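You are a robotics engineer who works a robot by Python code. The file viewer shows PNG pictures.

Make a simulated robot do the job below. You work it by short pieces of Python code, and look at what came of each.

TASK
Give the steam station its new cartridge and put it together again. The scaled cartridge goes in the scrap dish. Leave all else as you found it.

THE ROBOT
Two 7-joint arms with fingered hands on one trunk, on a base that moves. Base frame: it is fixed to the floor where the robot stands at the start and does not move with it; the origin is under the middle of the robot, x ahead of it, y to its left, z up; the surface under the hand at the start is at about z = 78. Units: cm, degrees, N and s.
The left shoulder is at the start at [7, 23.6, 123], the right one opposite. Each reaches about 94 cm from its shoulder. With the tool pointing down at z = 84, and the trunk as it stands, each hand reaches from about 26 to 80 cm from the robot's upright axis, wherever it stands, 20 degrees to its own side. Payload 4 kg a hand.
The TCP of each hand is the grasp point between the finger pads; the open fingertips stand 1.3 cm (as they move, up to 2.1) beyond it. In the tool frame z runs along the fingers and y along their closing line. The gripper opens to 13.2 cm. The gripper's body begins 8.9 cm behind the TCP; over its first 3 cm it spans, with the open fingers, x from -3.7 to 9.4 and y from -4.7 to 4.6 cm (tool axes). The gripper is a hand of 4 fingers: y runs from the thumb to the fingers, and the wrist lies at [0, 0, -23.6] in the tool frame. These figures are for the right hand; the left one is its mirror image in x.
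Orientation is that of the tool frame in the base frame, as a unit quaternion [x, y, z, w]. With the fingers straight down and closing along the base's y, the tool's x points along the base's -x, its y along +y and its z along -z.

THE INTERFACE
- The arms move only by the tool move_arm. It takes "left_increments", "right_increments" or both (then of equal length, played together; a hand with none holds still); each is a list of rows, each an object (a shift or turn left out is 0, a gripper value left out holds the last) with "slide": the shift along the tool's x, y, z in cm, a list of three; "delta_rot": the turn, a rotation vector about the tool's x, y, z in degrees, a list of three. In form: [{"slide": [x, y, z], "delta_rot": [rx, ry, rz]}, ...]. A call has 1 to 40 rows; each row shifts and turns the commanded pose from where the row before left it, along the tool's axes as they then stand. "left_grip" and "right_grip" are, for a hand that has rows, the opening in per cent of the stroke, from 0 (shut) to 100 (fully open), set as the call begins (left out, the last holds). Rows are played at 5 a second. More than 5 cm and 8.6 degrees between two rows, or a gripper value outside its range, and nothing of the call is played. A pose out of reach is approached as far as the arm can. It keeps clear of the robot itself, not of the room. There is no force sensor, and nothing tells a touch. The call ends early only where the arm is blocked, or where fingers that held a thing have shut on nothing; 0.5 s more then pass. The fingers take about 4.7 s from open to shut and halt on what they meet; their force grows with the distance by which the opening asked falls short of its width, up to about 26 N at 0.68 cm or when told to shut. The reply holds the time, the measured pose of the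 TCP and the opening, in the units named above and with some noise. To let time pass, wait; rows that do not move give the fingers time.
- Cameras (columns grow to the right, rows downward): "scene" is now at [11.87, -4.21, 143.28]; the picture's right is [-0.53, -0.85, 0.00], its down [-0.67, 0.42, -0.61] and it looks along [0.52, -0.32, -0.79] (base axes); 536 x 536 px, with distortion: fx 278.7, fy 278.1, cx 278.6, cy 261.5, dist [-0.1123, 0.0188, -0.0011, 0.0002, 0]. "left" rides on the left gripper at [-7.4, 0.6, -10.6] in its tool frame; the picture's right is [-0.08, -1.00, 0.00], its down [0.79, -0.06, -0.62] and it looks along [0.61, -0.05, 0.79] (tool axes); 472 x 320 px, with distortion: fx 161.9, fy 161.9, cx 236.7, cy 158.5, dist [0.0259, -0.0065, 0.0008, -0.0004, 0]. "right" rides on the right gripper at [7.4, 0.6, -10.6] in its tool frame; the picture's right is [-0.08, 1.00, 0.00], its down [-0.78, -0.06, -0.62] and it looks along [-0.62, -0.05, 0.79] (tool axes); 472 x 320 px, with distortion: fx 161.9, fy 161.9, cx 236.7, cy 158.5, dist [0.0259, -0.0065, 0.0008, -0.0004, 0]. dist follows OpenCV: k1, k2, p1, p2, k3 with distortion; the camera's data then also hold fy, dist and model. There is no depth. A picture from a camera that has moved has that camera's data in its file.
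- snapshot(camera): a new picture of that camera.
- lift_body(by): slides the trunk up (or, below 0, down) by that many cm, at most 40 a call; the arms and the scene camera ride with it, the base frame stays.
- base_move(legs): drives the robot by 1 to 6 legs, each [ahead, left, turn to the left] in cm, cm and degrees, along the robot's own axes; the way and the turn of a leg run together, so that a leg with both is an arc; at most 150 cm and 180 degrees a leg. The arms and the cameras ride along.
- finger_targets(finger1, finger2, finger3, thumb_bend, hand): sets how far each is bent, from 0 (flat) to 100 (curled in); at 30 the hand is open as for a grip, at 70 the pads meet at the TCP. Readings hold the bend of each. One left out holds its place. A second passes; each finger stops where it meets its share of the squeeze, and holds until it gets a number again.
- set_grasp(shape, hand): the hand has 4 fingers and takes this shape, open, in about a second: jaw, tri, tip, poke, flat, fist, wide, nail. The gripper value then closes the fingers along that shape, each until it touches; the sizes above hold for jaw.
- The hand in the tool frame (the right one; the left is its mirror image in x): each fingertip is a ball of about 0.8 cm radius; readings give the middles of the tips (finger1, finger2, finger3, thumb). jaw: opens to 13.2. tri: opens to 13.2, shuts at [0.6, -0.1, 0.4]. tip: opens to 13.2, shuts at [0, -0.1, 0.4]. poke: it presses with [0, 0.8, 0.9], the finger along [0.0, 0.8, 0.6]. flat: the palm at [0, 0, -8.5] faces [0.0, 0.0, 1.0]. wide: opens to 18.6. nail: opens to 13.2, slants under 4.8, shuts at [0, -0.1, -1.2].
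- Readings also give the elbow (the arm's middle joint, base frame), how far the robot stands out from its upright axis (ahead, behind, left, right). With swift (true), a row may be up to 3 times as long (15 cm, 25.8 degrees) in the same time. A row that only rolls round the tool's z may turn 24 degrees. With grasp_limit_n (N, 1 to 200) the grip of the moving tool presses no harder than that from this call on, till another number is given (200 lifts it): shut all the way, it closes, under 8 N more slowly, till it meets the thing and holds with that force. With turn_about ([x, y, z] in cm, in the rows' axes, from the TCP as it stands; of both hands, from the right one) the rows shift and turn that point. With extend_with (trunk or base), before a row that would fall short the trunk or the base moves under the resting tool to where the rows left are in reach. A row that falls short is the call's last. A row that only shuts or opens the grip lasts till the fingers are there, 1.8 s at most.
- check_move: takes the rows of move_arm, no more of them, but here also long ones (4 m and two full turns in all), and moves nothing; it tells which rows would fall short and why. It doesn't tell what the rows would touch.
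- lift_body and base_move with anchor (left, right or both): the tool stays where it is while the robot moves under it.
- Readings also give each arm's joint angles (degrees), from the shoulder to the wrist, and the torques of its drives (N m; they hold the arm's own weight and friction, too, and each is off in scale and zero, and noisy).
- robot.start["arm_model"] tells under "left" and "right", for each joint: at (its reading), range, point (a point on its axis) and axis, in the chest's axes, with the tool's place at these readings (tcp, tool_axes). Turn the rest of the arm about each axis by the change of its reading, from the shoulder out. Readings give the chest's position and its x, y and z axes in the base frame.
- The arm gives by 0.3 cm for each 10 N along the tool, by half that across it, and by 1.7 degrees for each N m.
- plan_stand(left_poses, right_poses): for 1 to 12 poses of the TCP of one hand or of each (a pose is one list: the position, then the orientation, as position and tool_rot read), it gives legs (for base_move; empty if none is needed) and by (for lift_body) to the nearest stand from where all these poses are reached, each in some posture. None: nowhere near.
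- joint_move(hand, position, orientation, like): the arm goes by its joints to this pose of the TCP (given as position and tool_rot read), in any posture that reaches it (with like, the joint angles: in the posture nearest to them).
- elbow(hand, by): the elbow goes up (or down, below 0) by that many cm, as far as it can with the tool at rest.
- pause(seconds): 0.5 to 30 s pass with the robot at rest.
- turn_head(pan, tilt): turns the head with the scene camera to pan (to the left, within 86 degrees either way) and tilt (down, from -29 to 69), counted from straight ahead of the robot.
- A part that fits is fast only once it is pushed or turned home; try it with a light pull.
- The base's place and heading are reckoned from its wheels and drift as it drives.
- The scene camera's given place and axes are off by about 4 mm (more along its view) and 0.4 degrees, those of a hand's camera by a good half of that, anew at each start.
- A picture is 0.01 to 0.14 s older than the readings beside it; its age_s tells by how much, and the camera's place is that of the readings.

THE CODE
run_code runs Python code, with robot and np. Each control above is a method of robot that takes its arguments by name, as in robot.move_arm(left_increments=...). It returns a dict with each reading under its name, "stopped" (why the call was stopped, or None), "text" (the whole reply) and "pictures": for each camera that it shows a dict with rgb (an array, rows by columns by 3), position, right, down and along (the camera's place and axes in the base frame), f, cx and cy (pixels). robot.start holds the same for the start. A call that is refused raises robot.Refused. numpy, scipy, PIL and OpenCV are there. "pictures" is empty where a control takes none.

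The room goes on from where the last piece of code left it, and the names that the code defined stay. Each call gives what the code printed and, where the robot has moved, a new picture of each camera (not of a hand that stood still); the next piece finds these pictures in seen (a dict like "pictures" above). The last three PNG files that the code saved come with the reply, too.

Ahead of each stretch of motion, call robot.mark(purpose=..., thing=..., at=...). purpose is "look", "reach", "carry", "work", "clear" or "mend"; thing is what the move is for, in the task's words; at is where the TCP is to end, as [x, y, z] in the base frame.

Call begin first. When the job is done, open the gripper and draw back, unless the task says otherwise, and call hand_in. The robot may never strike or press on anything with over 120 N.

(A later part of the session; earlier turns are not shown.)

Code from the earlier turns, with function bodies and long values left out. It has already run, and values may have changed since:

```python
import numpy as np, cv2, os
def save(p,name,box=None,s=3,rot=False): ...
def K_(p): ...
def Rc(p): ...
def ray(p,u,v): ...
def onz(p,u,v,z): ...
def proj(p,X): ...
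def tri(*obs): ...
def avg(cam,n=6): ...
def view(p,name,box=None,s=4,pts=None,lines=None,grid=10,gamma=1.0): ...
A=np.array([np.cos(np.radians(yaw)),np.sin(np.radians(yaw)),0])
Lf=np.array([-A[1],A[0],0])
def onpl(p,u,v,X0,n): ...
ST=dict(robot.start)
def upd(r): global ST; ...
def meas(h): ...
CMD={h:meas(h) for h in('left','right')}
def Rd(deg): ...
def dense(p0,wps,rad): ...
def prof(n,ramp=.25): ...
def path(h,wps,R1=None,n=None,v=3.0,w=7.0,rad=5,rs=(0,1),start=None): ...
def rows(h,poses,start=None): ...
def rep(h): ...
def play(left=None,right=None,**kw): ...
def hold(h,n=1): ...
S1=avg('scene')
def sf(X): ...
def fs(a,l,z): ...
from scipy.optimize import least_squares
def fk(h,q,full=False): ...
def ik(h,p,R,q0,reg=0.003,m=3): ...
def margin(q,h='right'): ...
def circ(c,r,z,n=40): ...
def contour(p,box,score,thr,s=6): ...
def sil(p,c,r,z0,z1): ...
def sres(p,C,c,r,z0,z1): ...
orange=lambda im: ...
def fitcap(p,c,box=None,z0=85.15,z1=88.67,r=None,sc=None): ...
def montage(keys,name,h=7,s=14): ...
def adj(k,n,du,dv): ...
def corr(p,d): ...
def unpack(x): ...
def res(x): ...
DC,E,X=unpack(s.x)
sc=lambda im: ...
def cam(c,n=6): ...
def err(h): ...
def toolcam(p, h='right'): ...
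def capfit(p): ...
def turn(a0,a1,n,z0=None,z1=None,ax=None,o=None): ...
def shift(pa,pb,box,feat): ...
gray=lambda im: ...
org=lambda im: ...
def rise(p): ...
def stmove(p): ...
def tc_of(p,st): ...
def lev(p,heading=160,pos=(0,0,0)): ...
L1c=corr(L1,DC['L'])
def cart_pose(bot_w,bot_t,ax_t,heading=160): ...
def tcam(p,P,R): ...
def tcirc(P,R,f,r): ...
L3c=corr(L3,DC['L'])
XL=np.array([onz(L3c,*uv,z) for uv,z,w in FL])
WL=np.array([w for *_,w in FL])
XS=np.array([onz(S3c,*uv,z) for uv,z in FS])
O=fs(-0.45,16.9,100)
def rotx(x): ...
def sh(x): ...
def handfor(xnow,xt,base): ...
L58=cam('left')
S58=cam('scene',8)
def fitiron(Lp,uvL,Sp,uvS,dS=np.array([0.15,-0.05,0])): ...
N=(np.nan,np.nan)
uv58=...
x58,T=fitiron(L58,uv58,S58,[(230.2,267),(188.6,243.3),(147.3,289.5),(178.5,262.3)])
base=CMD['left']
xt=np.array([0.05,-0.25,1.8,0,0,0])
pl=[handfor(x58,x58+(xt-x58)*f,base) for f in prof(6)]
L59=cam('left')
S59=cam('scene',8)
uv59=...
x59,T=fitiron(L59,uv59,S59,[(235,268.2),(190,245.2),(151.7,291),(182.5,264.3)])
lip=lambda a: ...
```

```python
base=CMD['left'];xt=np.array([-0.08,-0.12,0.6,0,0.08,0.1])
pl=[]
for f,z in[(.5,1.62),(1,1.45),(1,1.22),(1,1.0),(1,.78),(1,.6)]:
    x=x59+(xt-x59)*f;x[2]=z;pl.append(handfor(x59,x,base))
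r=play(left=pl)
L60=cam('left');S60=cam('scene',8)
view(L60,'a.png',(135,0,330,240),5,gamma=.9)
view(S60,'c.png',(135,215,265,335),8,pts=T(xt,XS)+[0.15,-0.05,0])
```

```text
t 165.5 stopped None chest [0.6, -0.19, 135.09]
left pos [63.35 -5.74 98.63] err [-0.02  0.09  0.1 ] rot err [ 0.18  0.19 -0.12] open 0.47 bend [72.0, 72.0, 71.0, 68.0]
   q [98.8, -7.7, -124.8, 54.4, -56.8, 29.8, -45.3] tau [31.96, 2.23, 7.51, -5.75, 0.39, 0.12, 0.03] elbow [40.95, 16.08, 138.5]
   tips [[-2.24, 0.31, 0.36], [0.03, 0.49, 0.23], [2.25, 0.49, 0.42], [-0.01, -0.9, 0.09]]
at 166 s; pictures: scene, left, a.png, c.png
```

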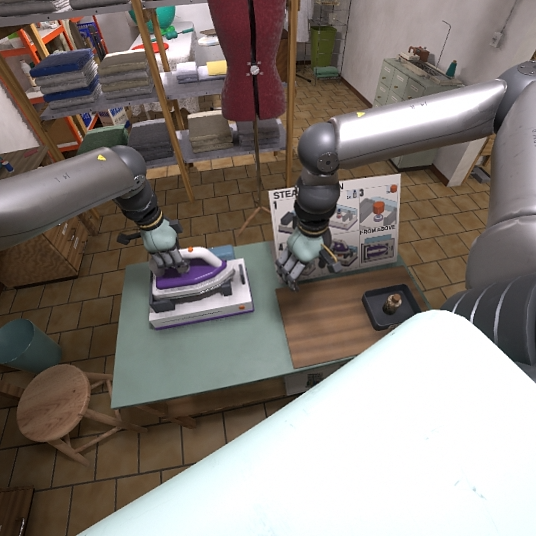

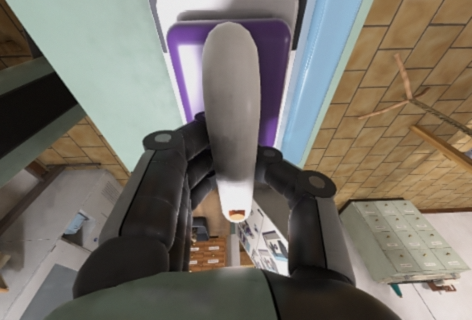

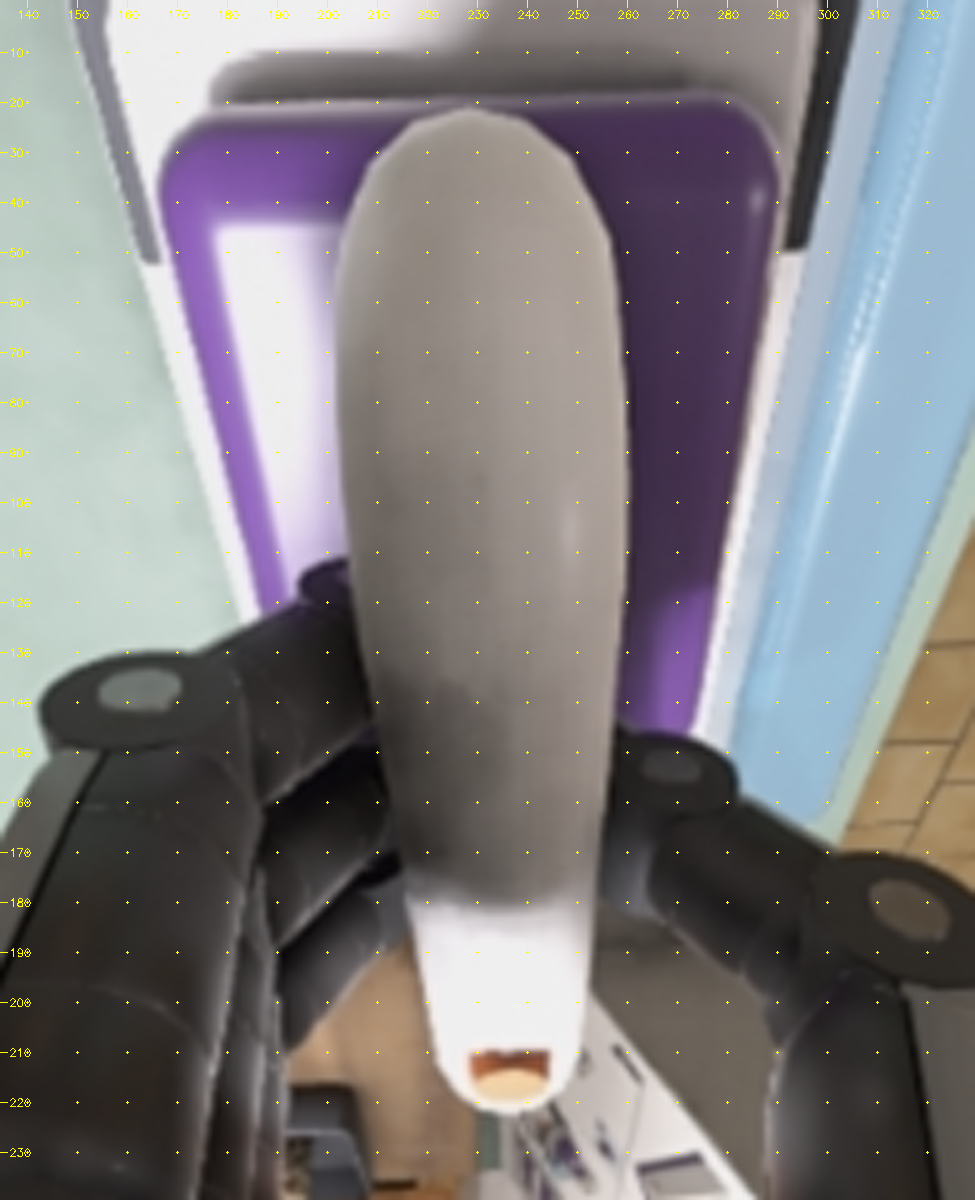

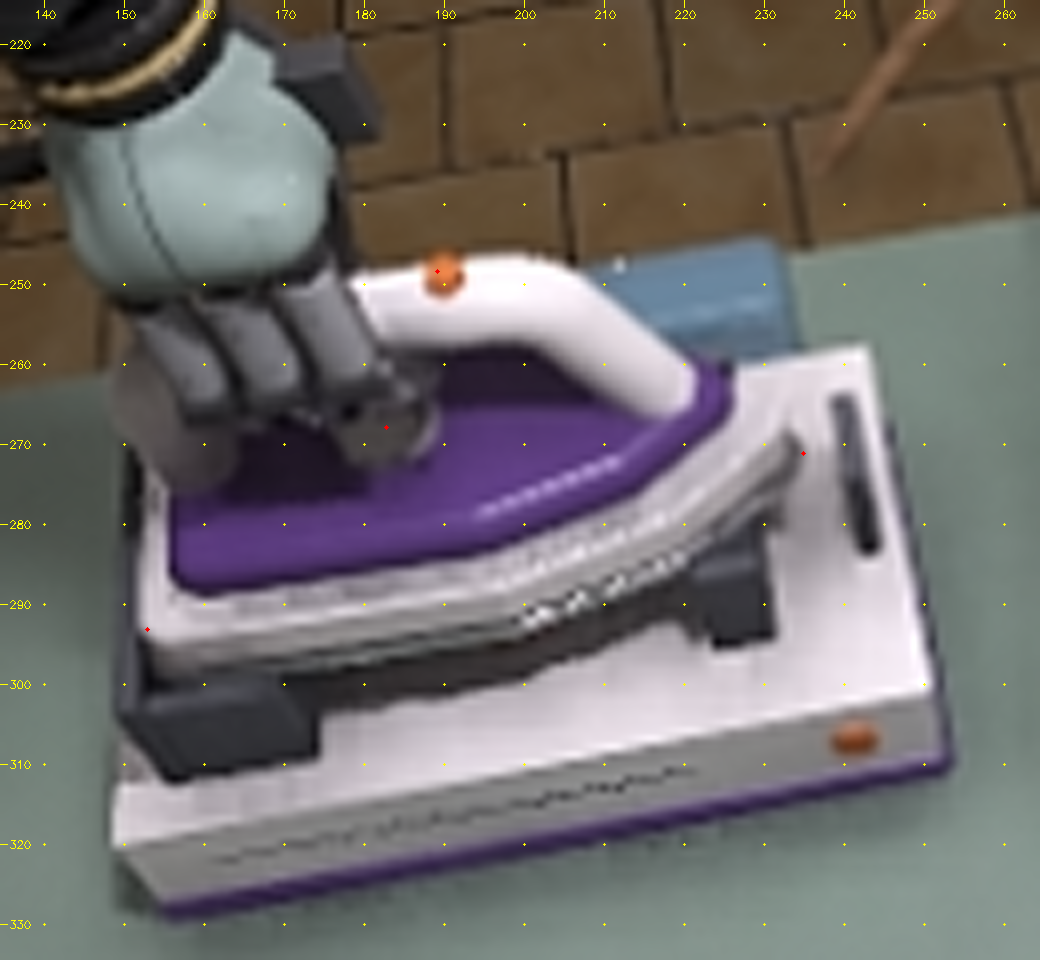

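```python
p=CMD['left'][0]+0.04*A-0.05*Lf-[0,0,0.72]
r=play(left=path('left',[p],n=4))
L61=cam('left');S61=cam('scene',8)
view(L61,'a.png',(135,0,330,240),5,gamma=.9)
view(S61,'c.png',(135,215,265,335),8,pts=XS+[0.15,-0.05,0])
```

```text
t 166.6 stopped None chest [0.58, -0.2, 135.09]
left pos [63.51 -5.88 97.93] err [0.12 0.01 0.12] rot err [ 0.02  0.23 -0.13] open 0.43 bend [72.0, 72.0, 72.0, 68.0]
   q [98.0, -8.2, -125.2, 53.3, -56.4, 29.9, -45.5] tau [29.64, 1.09, 6.63, -5.58, 0.57, 0.12, 0.01] elbow [40.92, 16.04, 137.91]
   tips [[-2.24, 0.31, 0.36], [0.03, 0.49, 0.23], [2.3, 0.53, 0.31], [-0.01, -0.9, 0.09]]
at 167 s; pictures: scene, left, a.png, c.png
```

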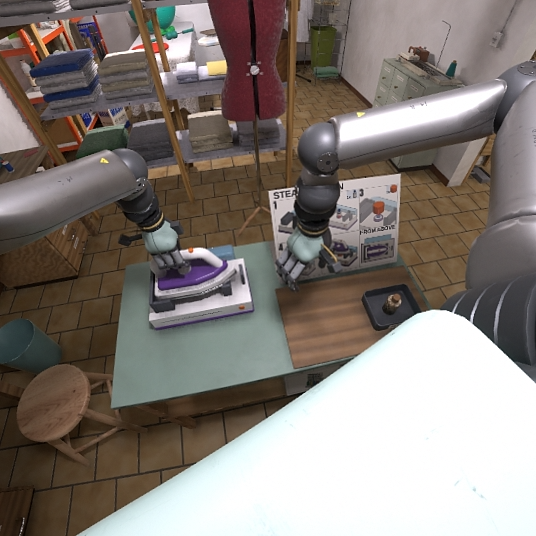

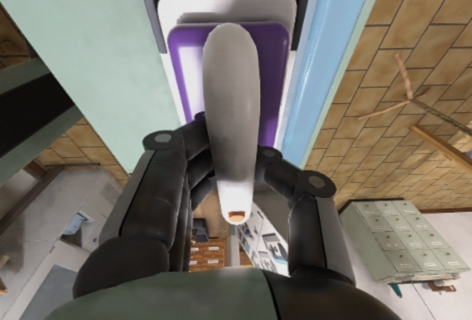

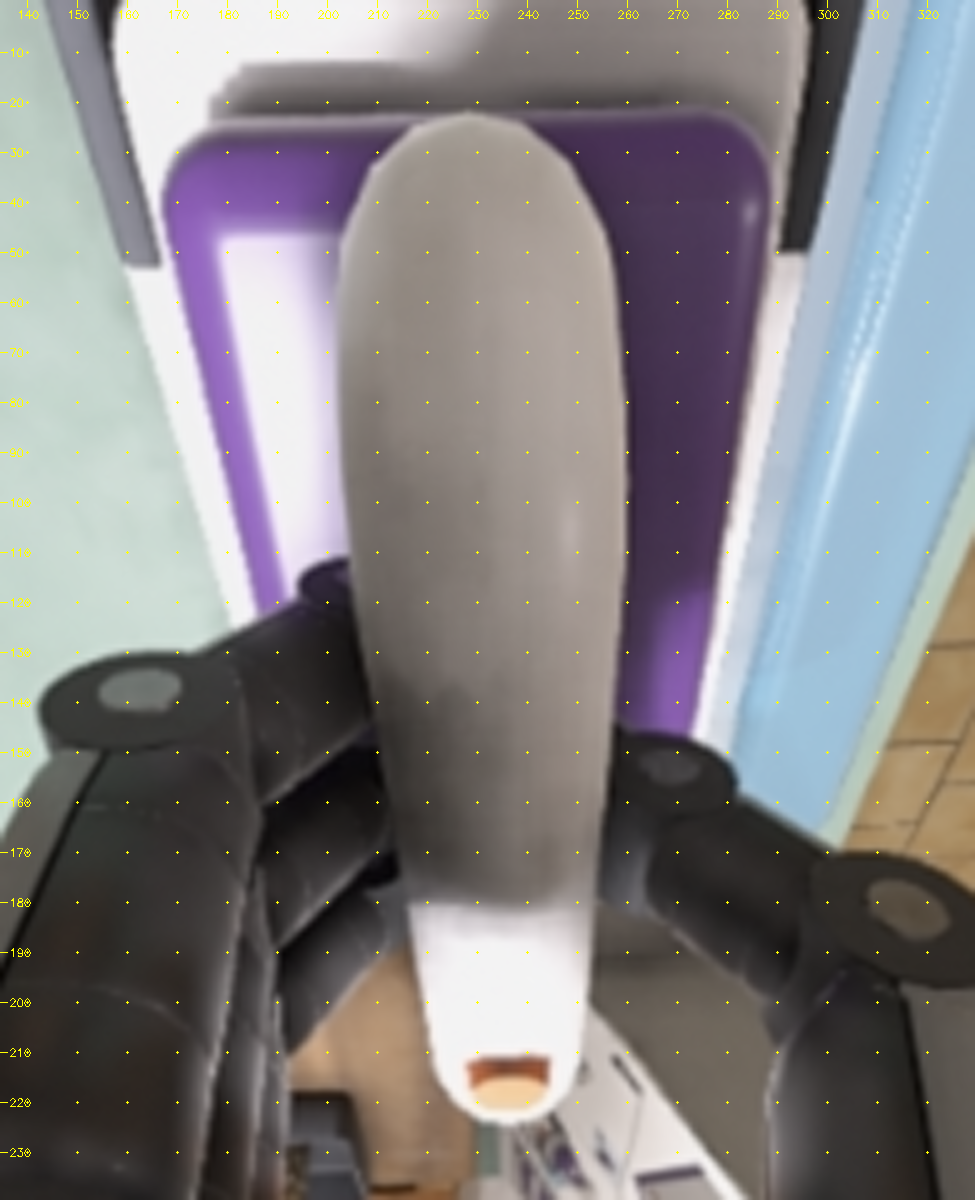

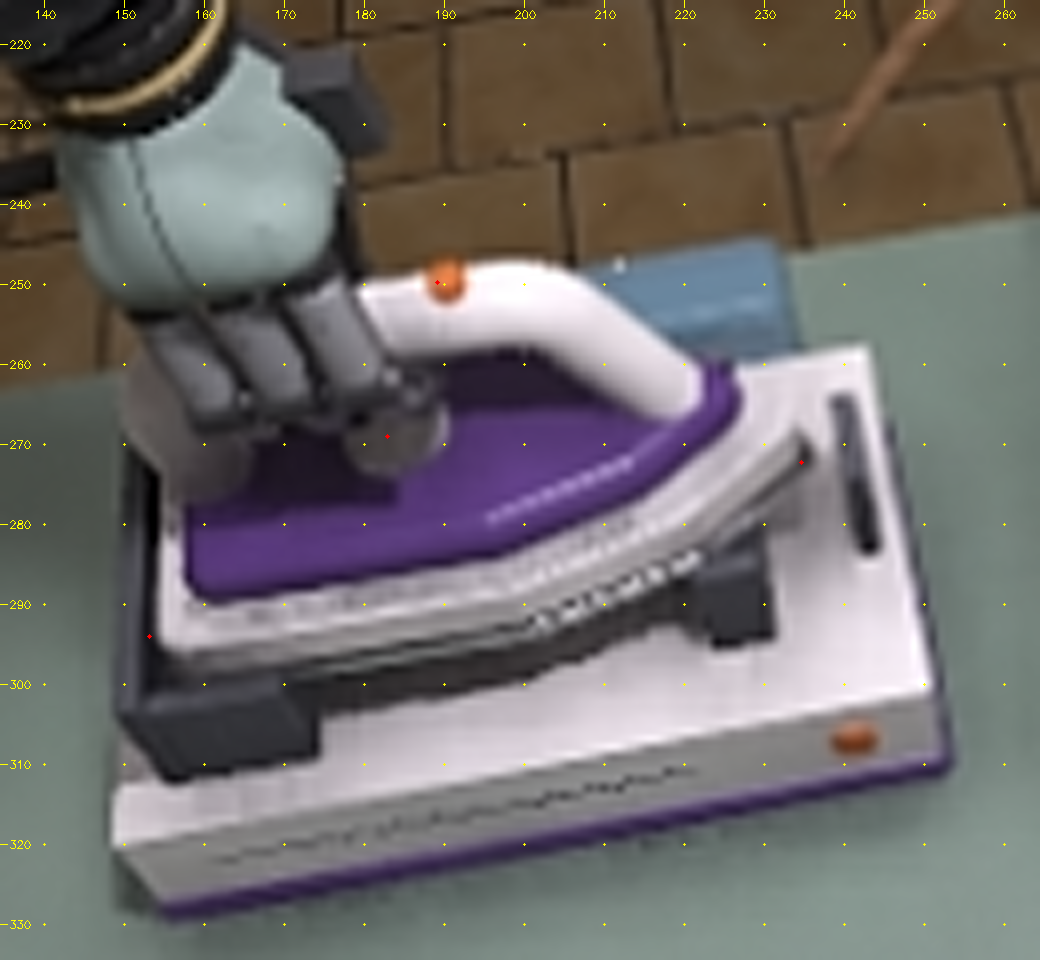

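```python
uv61=[(157,11),(296.3,5),N,N,(167.2,40),(288.7,39),(183,24.7),(272,22.8),(184.5,112),(273,142),(236,217.3),(228.5,22),(203.6,100),(260.2,100),(216,180),(253.6,180),(236,224.2)]
x61,T=fitiron(L61,uv61,S61,[(235.8,271.3),(190.3,249.6),(154.2,294),(183.7,269)])
print([sf(onz(L61,*uv,89.6))[:2] for uv in[(158.7,52.5),(143.7,2),(296,50),(307.3,2)]])
view(L61,'a.png',(135,0,330,240),5,gamma=.9,pts=T(x61,XL))
```

```text
shift a,l,z at handle [ 0.06 -0.15 -0.1 ] turn about a,l,z [-1.24  0.4  -0.24] rms 0.5434063116198489
heel near [ 0.02 -0.38 -0.25]
heel far [ 0.02 -0.42 -0.32]
nose [-0.07 -0.4   0.2 ]
front rest [-0.06 -0.4   0.14]
[array([-6.9 , 21.11]), array([-6.91, 24.41]), array([ 5.87, 21.24]), array([ 5.91, 24.44])]
at 167 s; pictures: a.png
```

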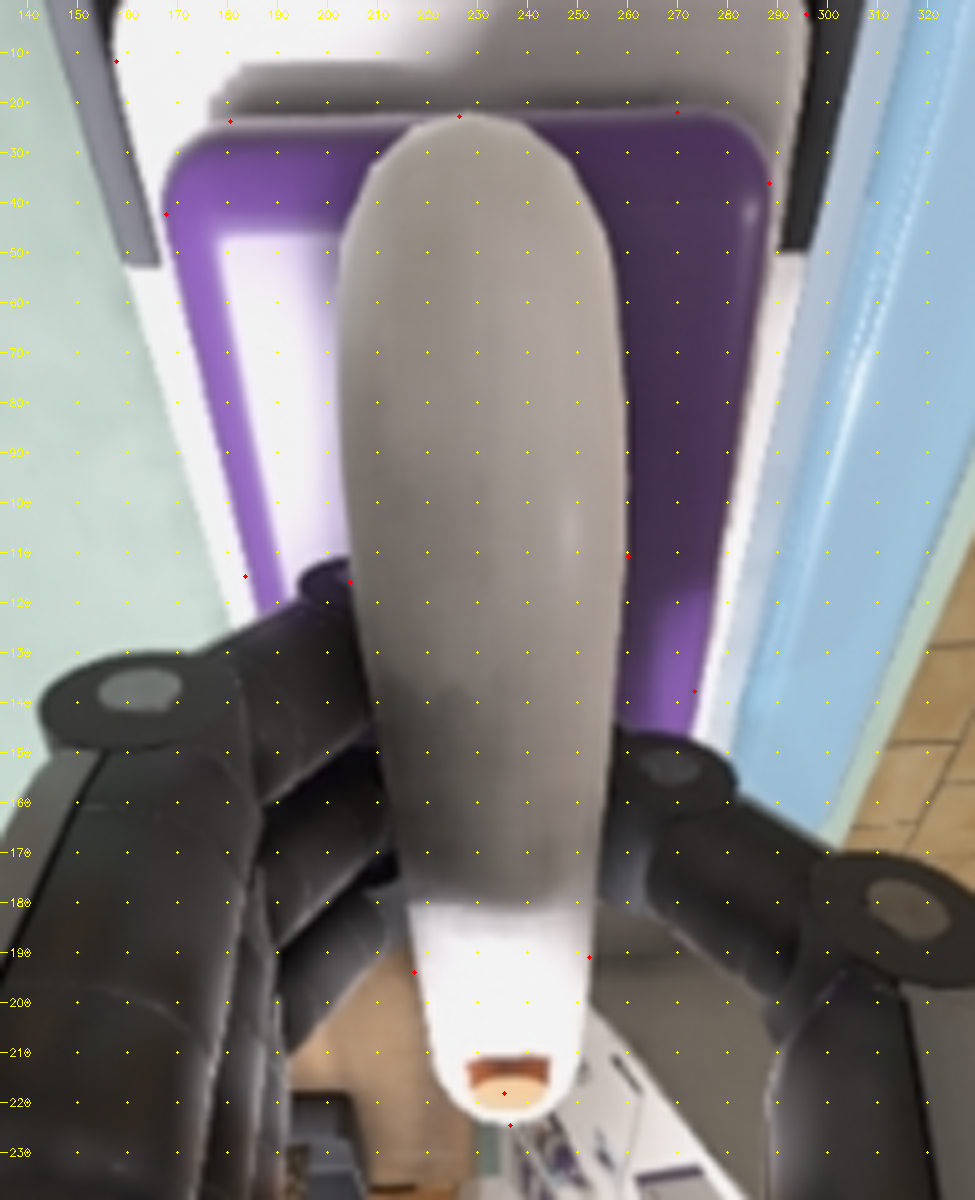

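```python
S1c=corr(S1,DC['S'])
for nm,a,b,z in[('tip',(228.8,245),(235.8,271.3),89),('btn',(175.2,214.0),(190.3,249.6),101.8),('corner',(246.3,277.2),(250.5,301),84.75),('heel',(134.5,268),(154.2,294),90.8),('rest',(129.5,278),(149.0,302.5),89.8),('wall',(238.5,257),(242.9,282.5),84.75)]:
    x,y=sf(onz(S1c,*a,z)),sf(onz(S61,*b,z));print(nm,x,y,(y-x)[:2])
print('purple rear',sf(onz(L1c,215,28.3,93)),sf(onz(L3c,206,31,93)),sf(onz(L61,183,24.7,93)))
print('lip end',sf(onz(L1c,196,50,89.6)),sf(onz(L3c,186,59,89.6)),sf(onz(L61,162,53,89.6)))
```

```text
tip [-0.64  2.77 89.  ] [-0.19  2.46 89.  ] [ 0.46 -0.31]
btn [ -0.71  12.69 101.8 ] [ -0.58  12.42 101.8 ] [ 0.13 -0.27]
corner [-8.45 -0.22 84.75] [-8.34 -0.25 84.75] [ 0.11 -0.03]
heel [-4.58 25.53 90.8 ] [-4.44 25.14 90.8 ] [ 0.14 -0.4 ]
rest [-6.52 26.95 89.8 ] [-6.21 26.83 89.8 ] [ 0.31 -0.12]
wall [-1.6   0.88 84.75] [-1.62  1.01 84.75] [-0.02  0.13]
purple rear [-3.37 23.79 93.  ] [-3.75 23.73 93.  ] [-3.51 23.42 93.  ]
lip end [-6.43 21.18 89.6 ] [-6.5  21.12 89.6 ] [-6.61 21.07 89.6 ]
at 167 s; pictures: none, as the robot has not moved
```

```python
END=np.array([47,9,107.])
robot.mark(purpose='clear',thing='iron of the steam station',at=[float(v) for v in END])
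r=play(left=hold('left'),left_grip=55)
if ST['left_opening']<5: r=play(left=hold('left'),left_grip=55)
L62=cam('left')
if ST['left_opening']>=5:
    p=CMD['left'][0]
    pl=path('left',[[p[0],p[1],107.5],END],Rd(70),rad=4,v=3.0,rs=(.2,1))
    c=robot.check_move(left_increments=rows('left',pl))['text'];print(c)
    if 'every row' in c:
        r=play(left=pl,left_grip=70)
L63=cam('left');S63=cam('scene',10);R63=cam('right')
view(L62,'a.png',(135,0,330,240),4,gamma=.9)
view(S63,'b.png',(135,215,265,335),8,pts=XS+[0.15,-0.05,0])
view(L63,'c.png',None,3,grid=None)
```

```text
t 169.3 stopped None chest [0.6, -0.24, 135.26]
left pos [63.43 -6.08 97.91] err [ 0.04 -0.19  0.1 ] rot err [-0.23  0.2  -0.03] open 7.16 bend [48.0, 48.0, 48.0, 49.0]
   q [97.8, -8.7, -125.6, 52.4, -56.3, 30.4, -45.8] tau [24.91, 0.94, 4.8, -4.26, 0.01, 0.02, 0.01] elbow [40.95, 15.87, 138.03]
   tips [[-2.25, 4.41, 0.56], [-0.01, 4.44, 0.52], [2.28, 4.33, 0.5], [0.0, -4.51, 0.27]]
every row is in reach
left fingertips at the last pose, as now bent (base frame): [[43.6, 12.6, 106.5], [42.9, 10.5, 106.5], [42.1, 8.3, 106.5], [51.3, 7.4, 106.7]]
t 172.7 stopped None chest [0.53, -0.09, 134.91]
left pos [ 46.96   8.93 107.  ] err [-0.04 -0.07  0.  ] rot err [-0.57  0.02 -0.36] open 8.83 bend [42.0, 42.0, 42.0, 44.0]
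   q [115.0, 23.6, -114.8, 113.0, -67.5, 15.3, -22.8] tau [20.03, -0.17, 7.52, -2.87, -0.24, 0.03, 0.01] elbow [37.39, 35.03, 147.48]
   tips [[-2.31, 5.35, 0.49], [0.03, 5.36, 0.47], [2.29, 5.37, 0.45], [-0.01, -5.62, 0.35]]
at 173 s; pictures: scene, left, a.png, b.png, c.png
```

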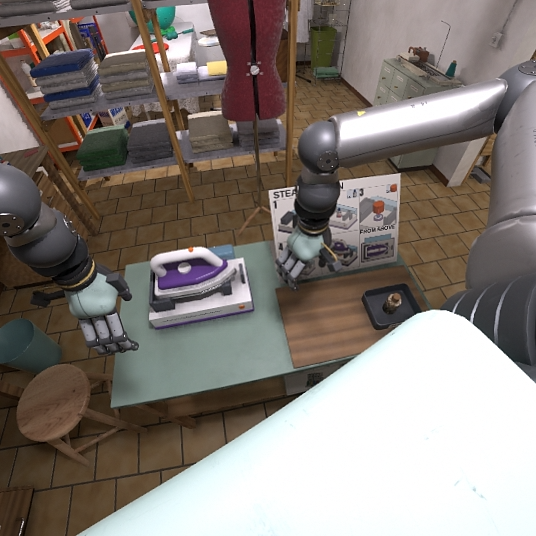

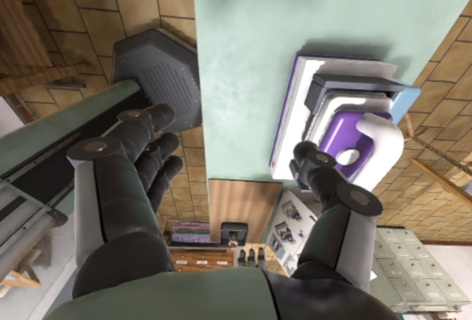

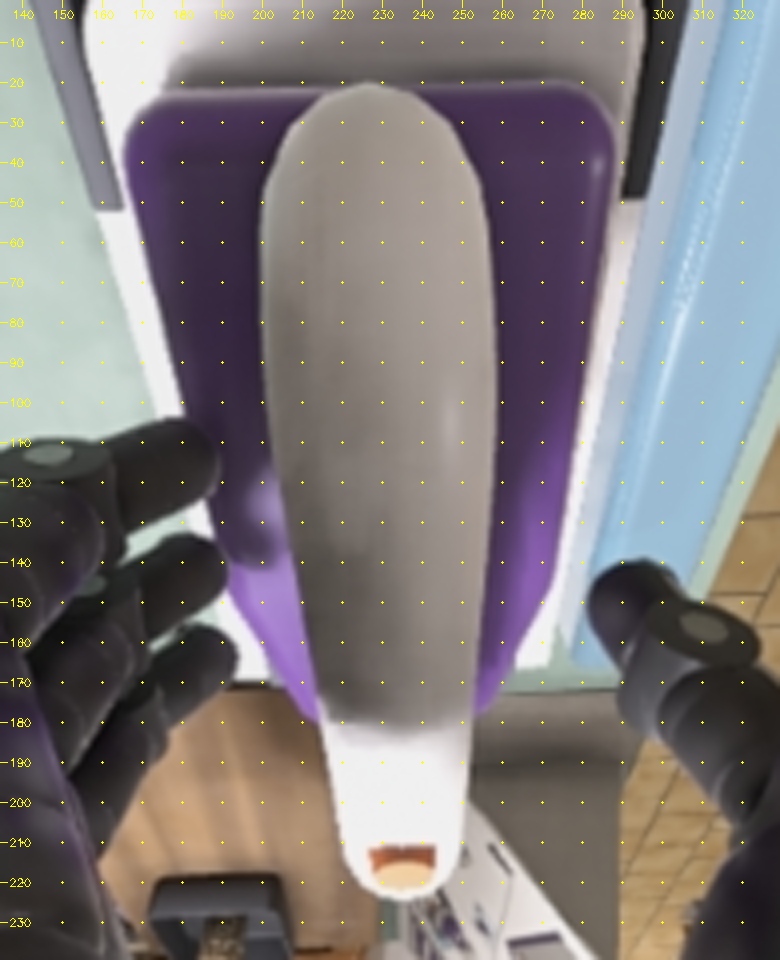

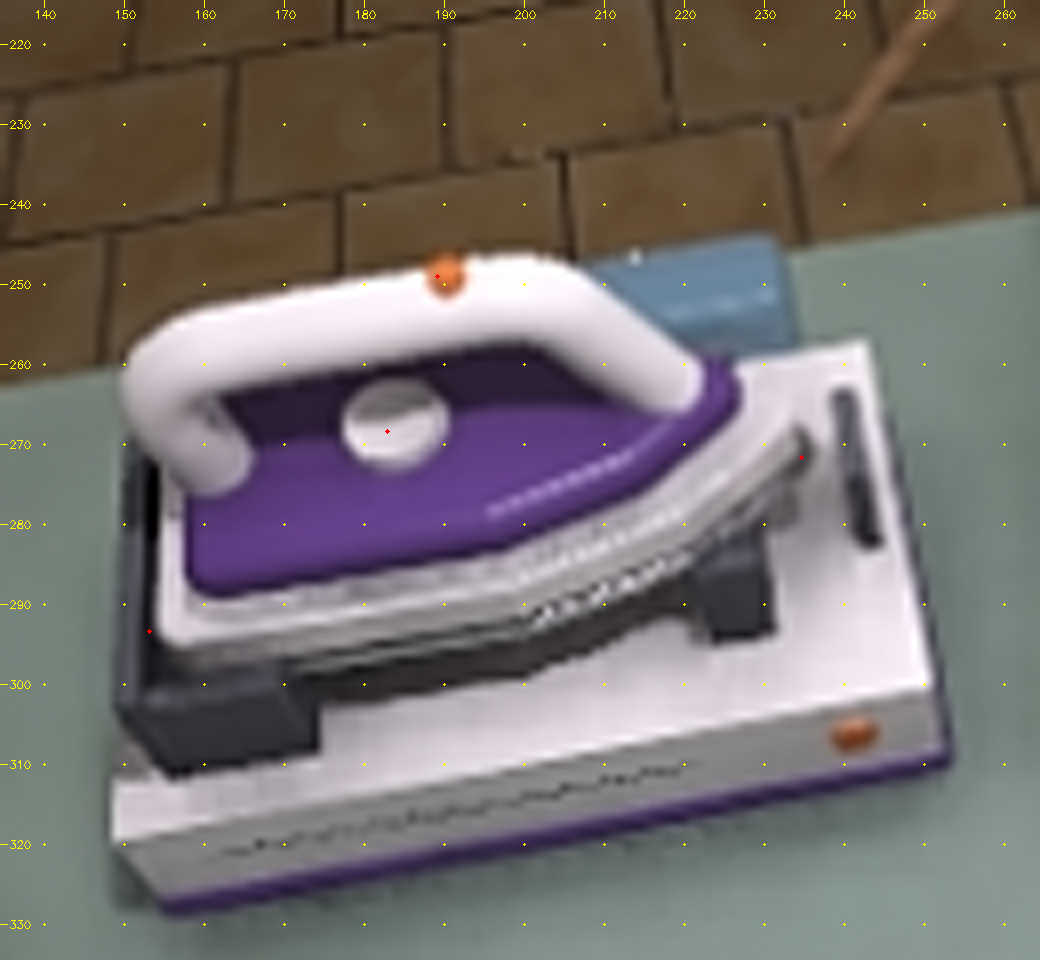

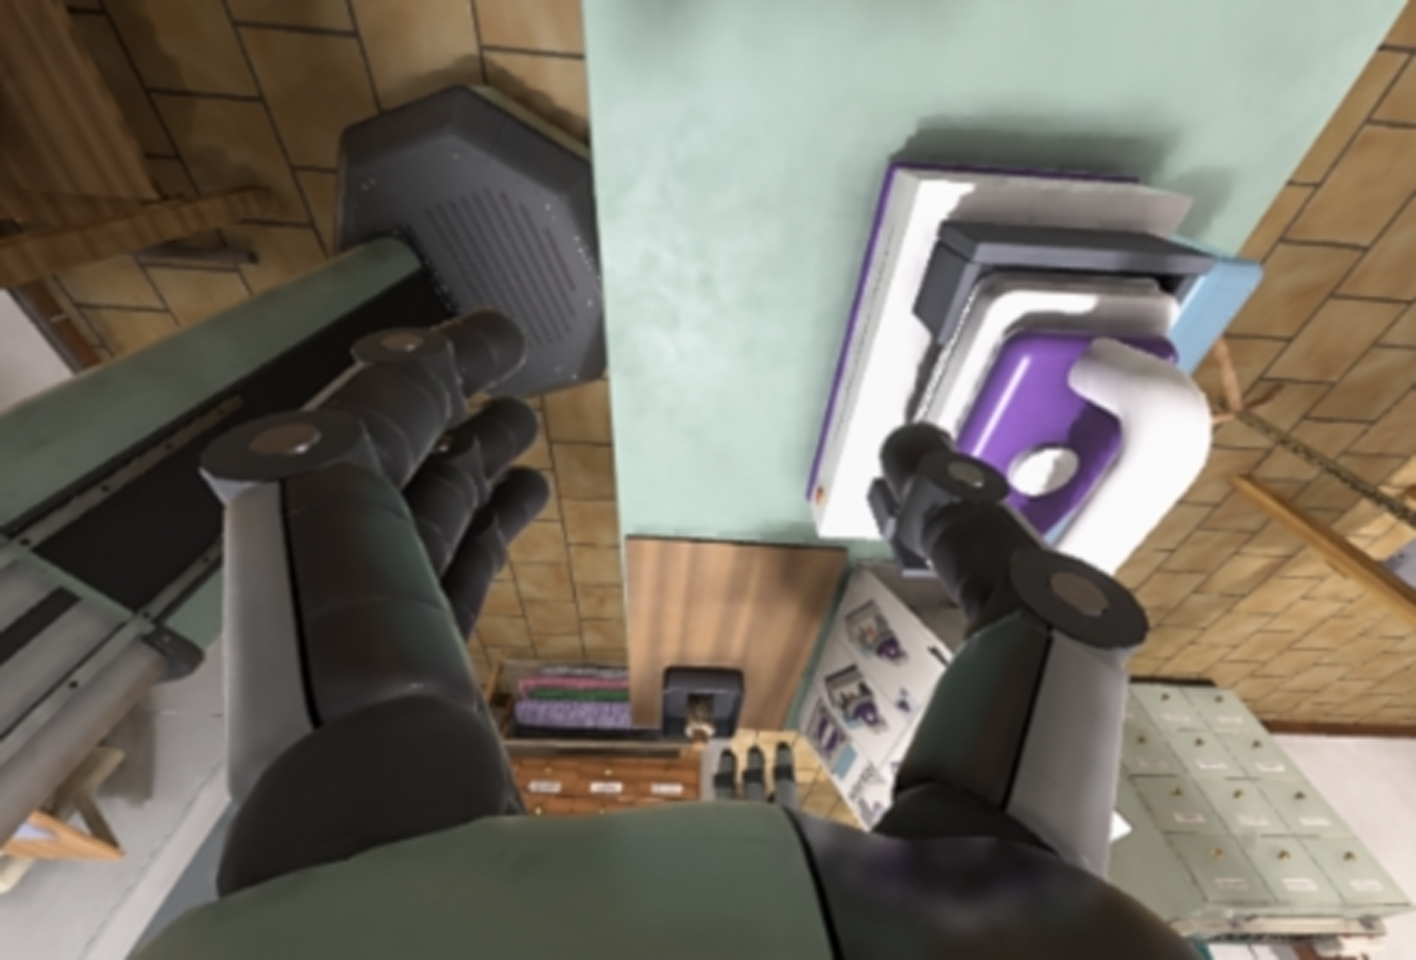

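```python
print('btn start',sf(tri((S1c,175.2,213.8),(L1c,233,151.3))[0]),'now',sf(tri((S63,190.3,248.7),(L62,235,216.5))[0]))
print('dial now',sf(tri((S63,183.8,267.6),(L63,347.5,156.6))[0]),'start',sf(onpl(S1c,169,238.2,fs(-0.45,0,0),A)))
print('tip start',sf(onpl(S1c,228.8,245,fs(-0.5,0,0),A)),'now',sf(onpl(S63,235.8,270.8,fs(-0.35,0,0),A)))
view(L63,'a.png',(265,45,425,200),7,grid=None)
view(S63,'b.png',(340,265,440,345),10,grid=None)
view(R63,'c.png',(250,110,472,290),5,grid=None)
```

```text
btn start [ -0.39  12.73 101.62] now [ -0.31  12.47 101.58]
dial now [-0.39 15.95 94.74] start [-0.45 16.22 94.58]
tip start [-0.5   2.78 88.84] now [-0.35  2.45 89.17]
at 173 s; pictures: a.png, b.png, c.png
```

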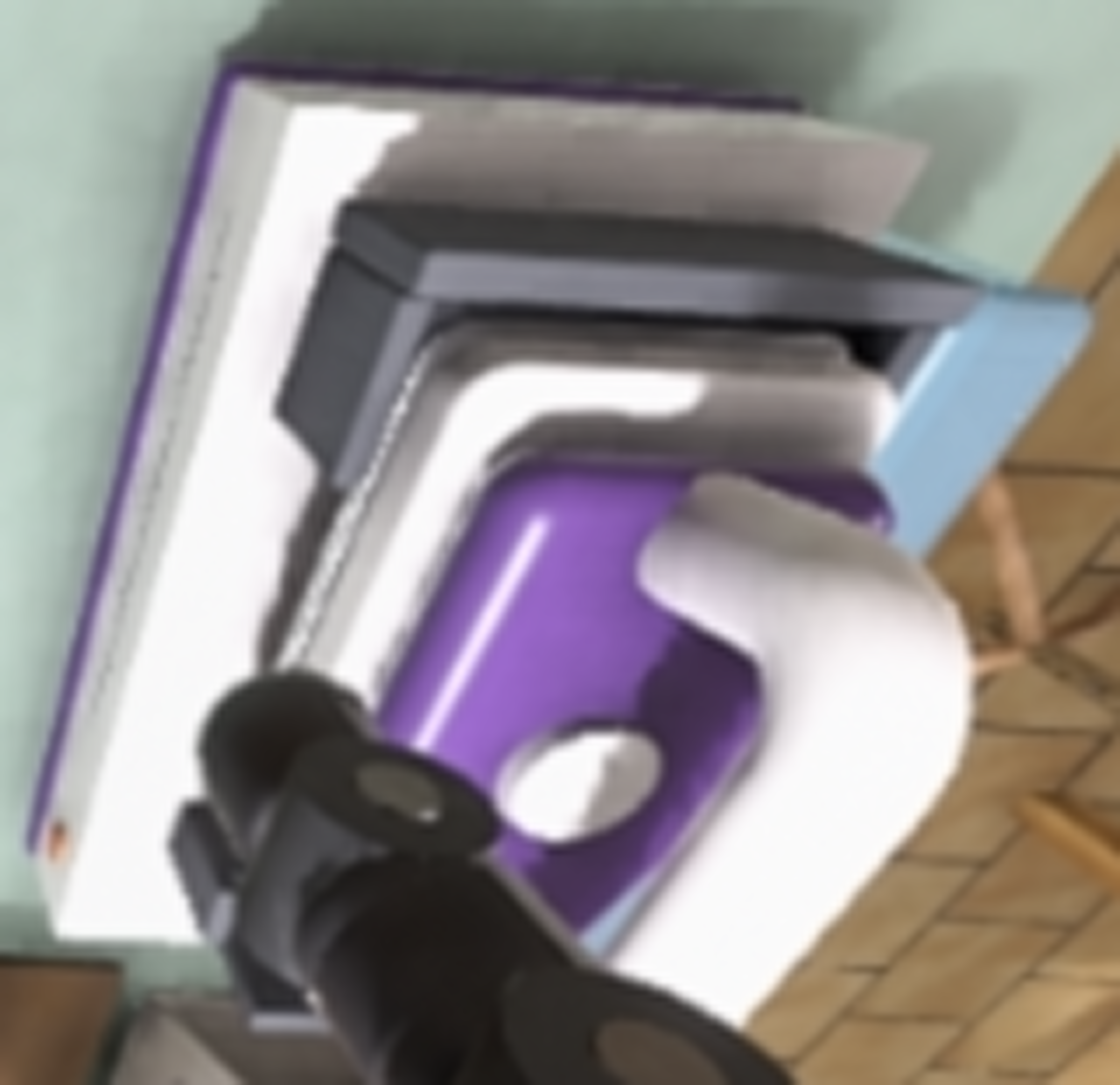

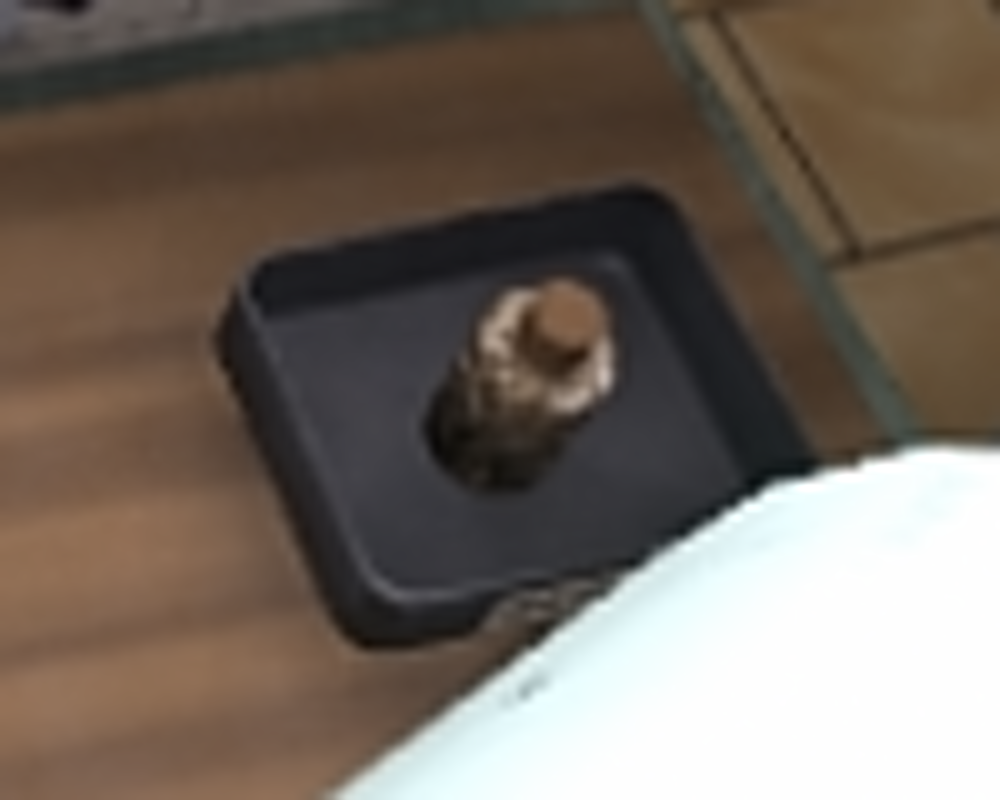

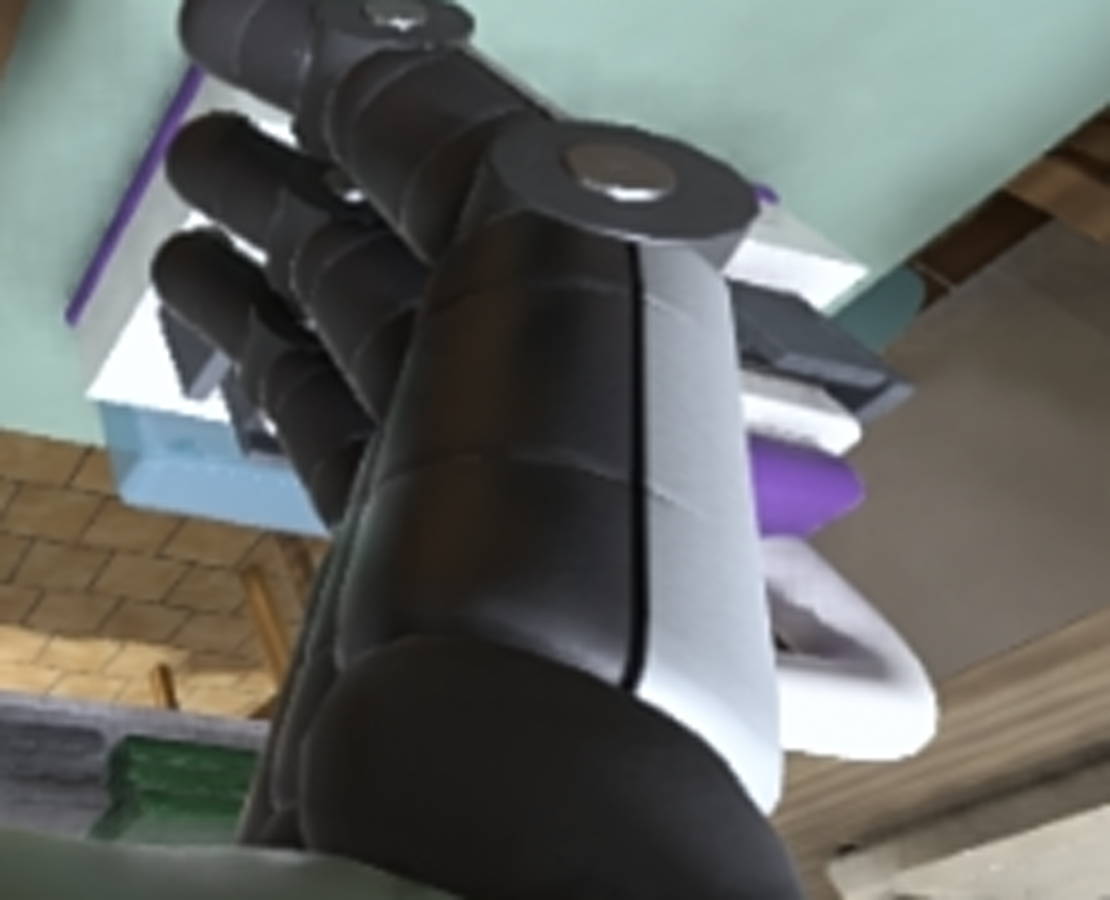

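Request:
hand_in()

```text
Handed in.
```

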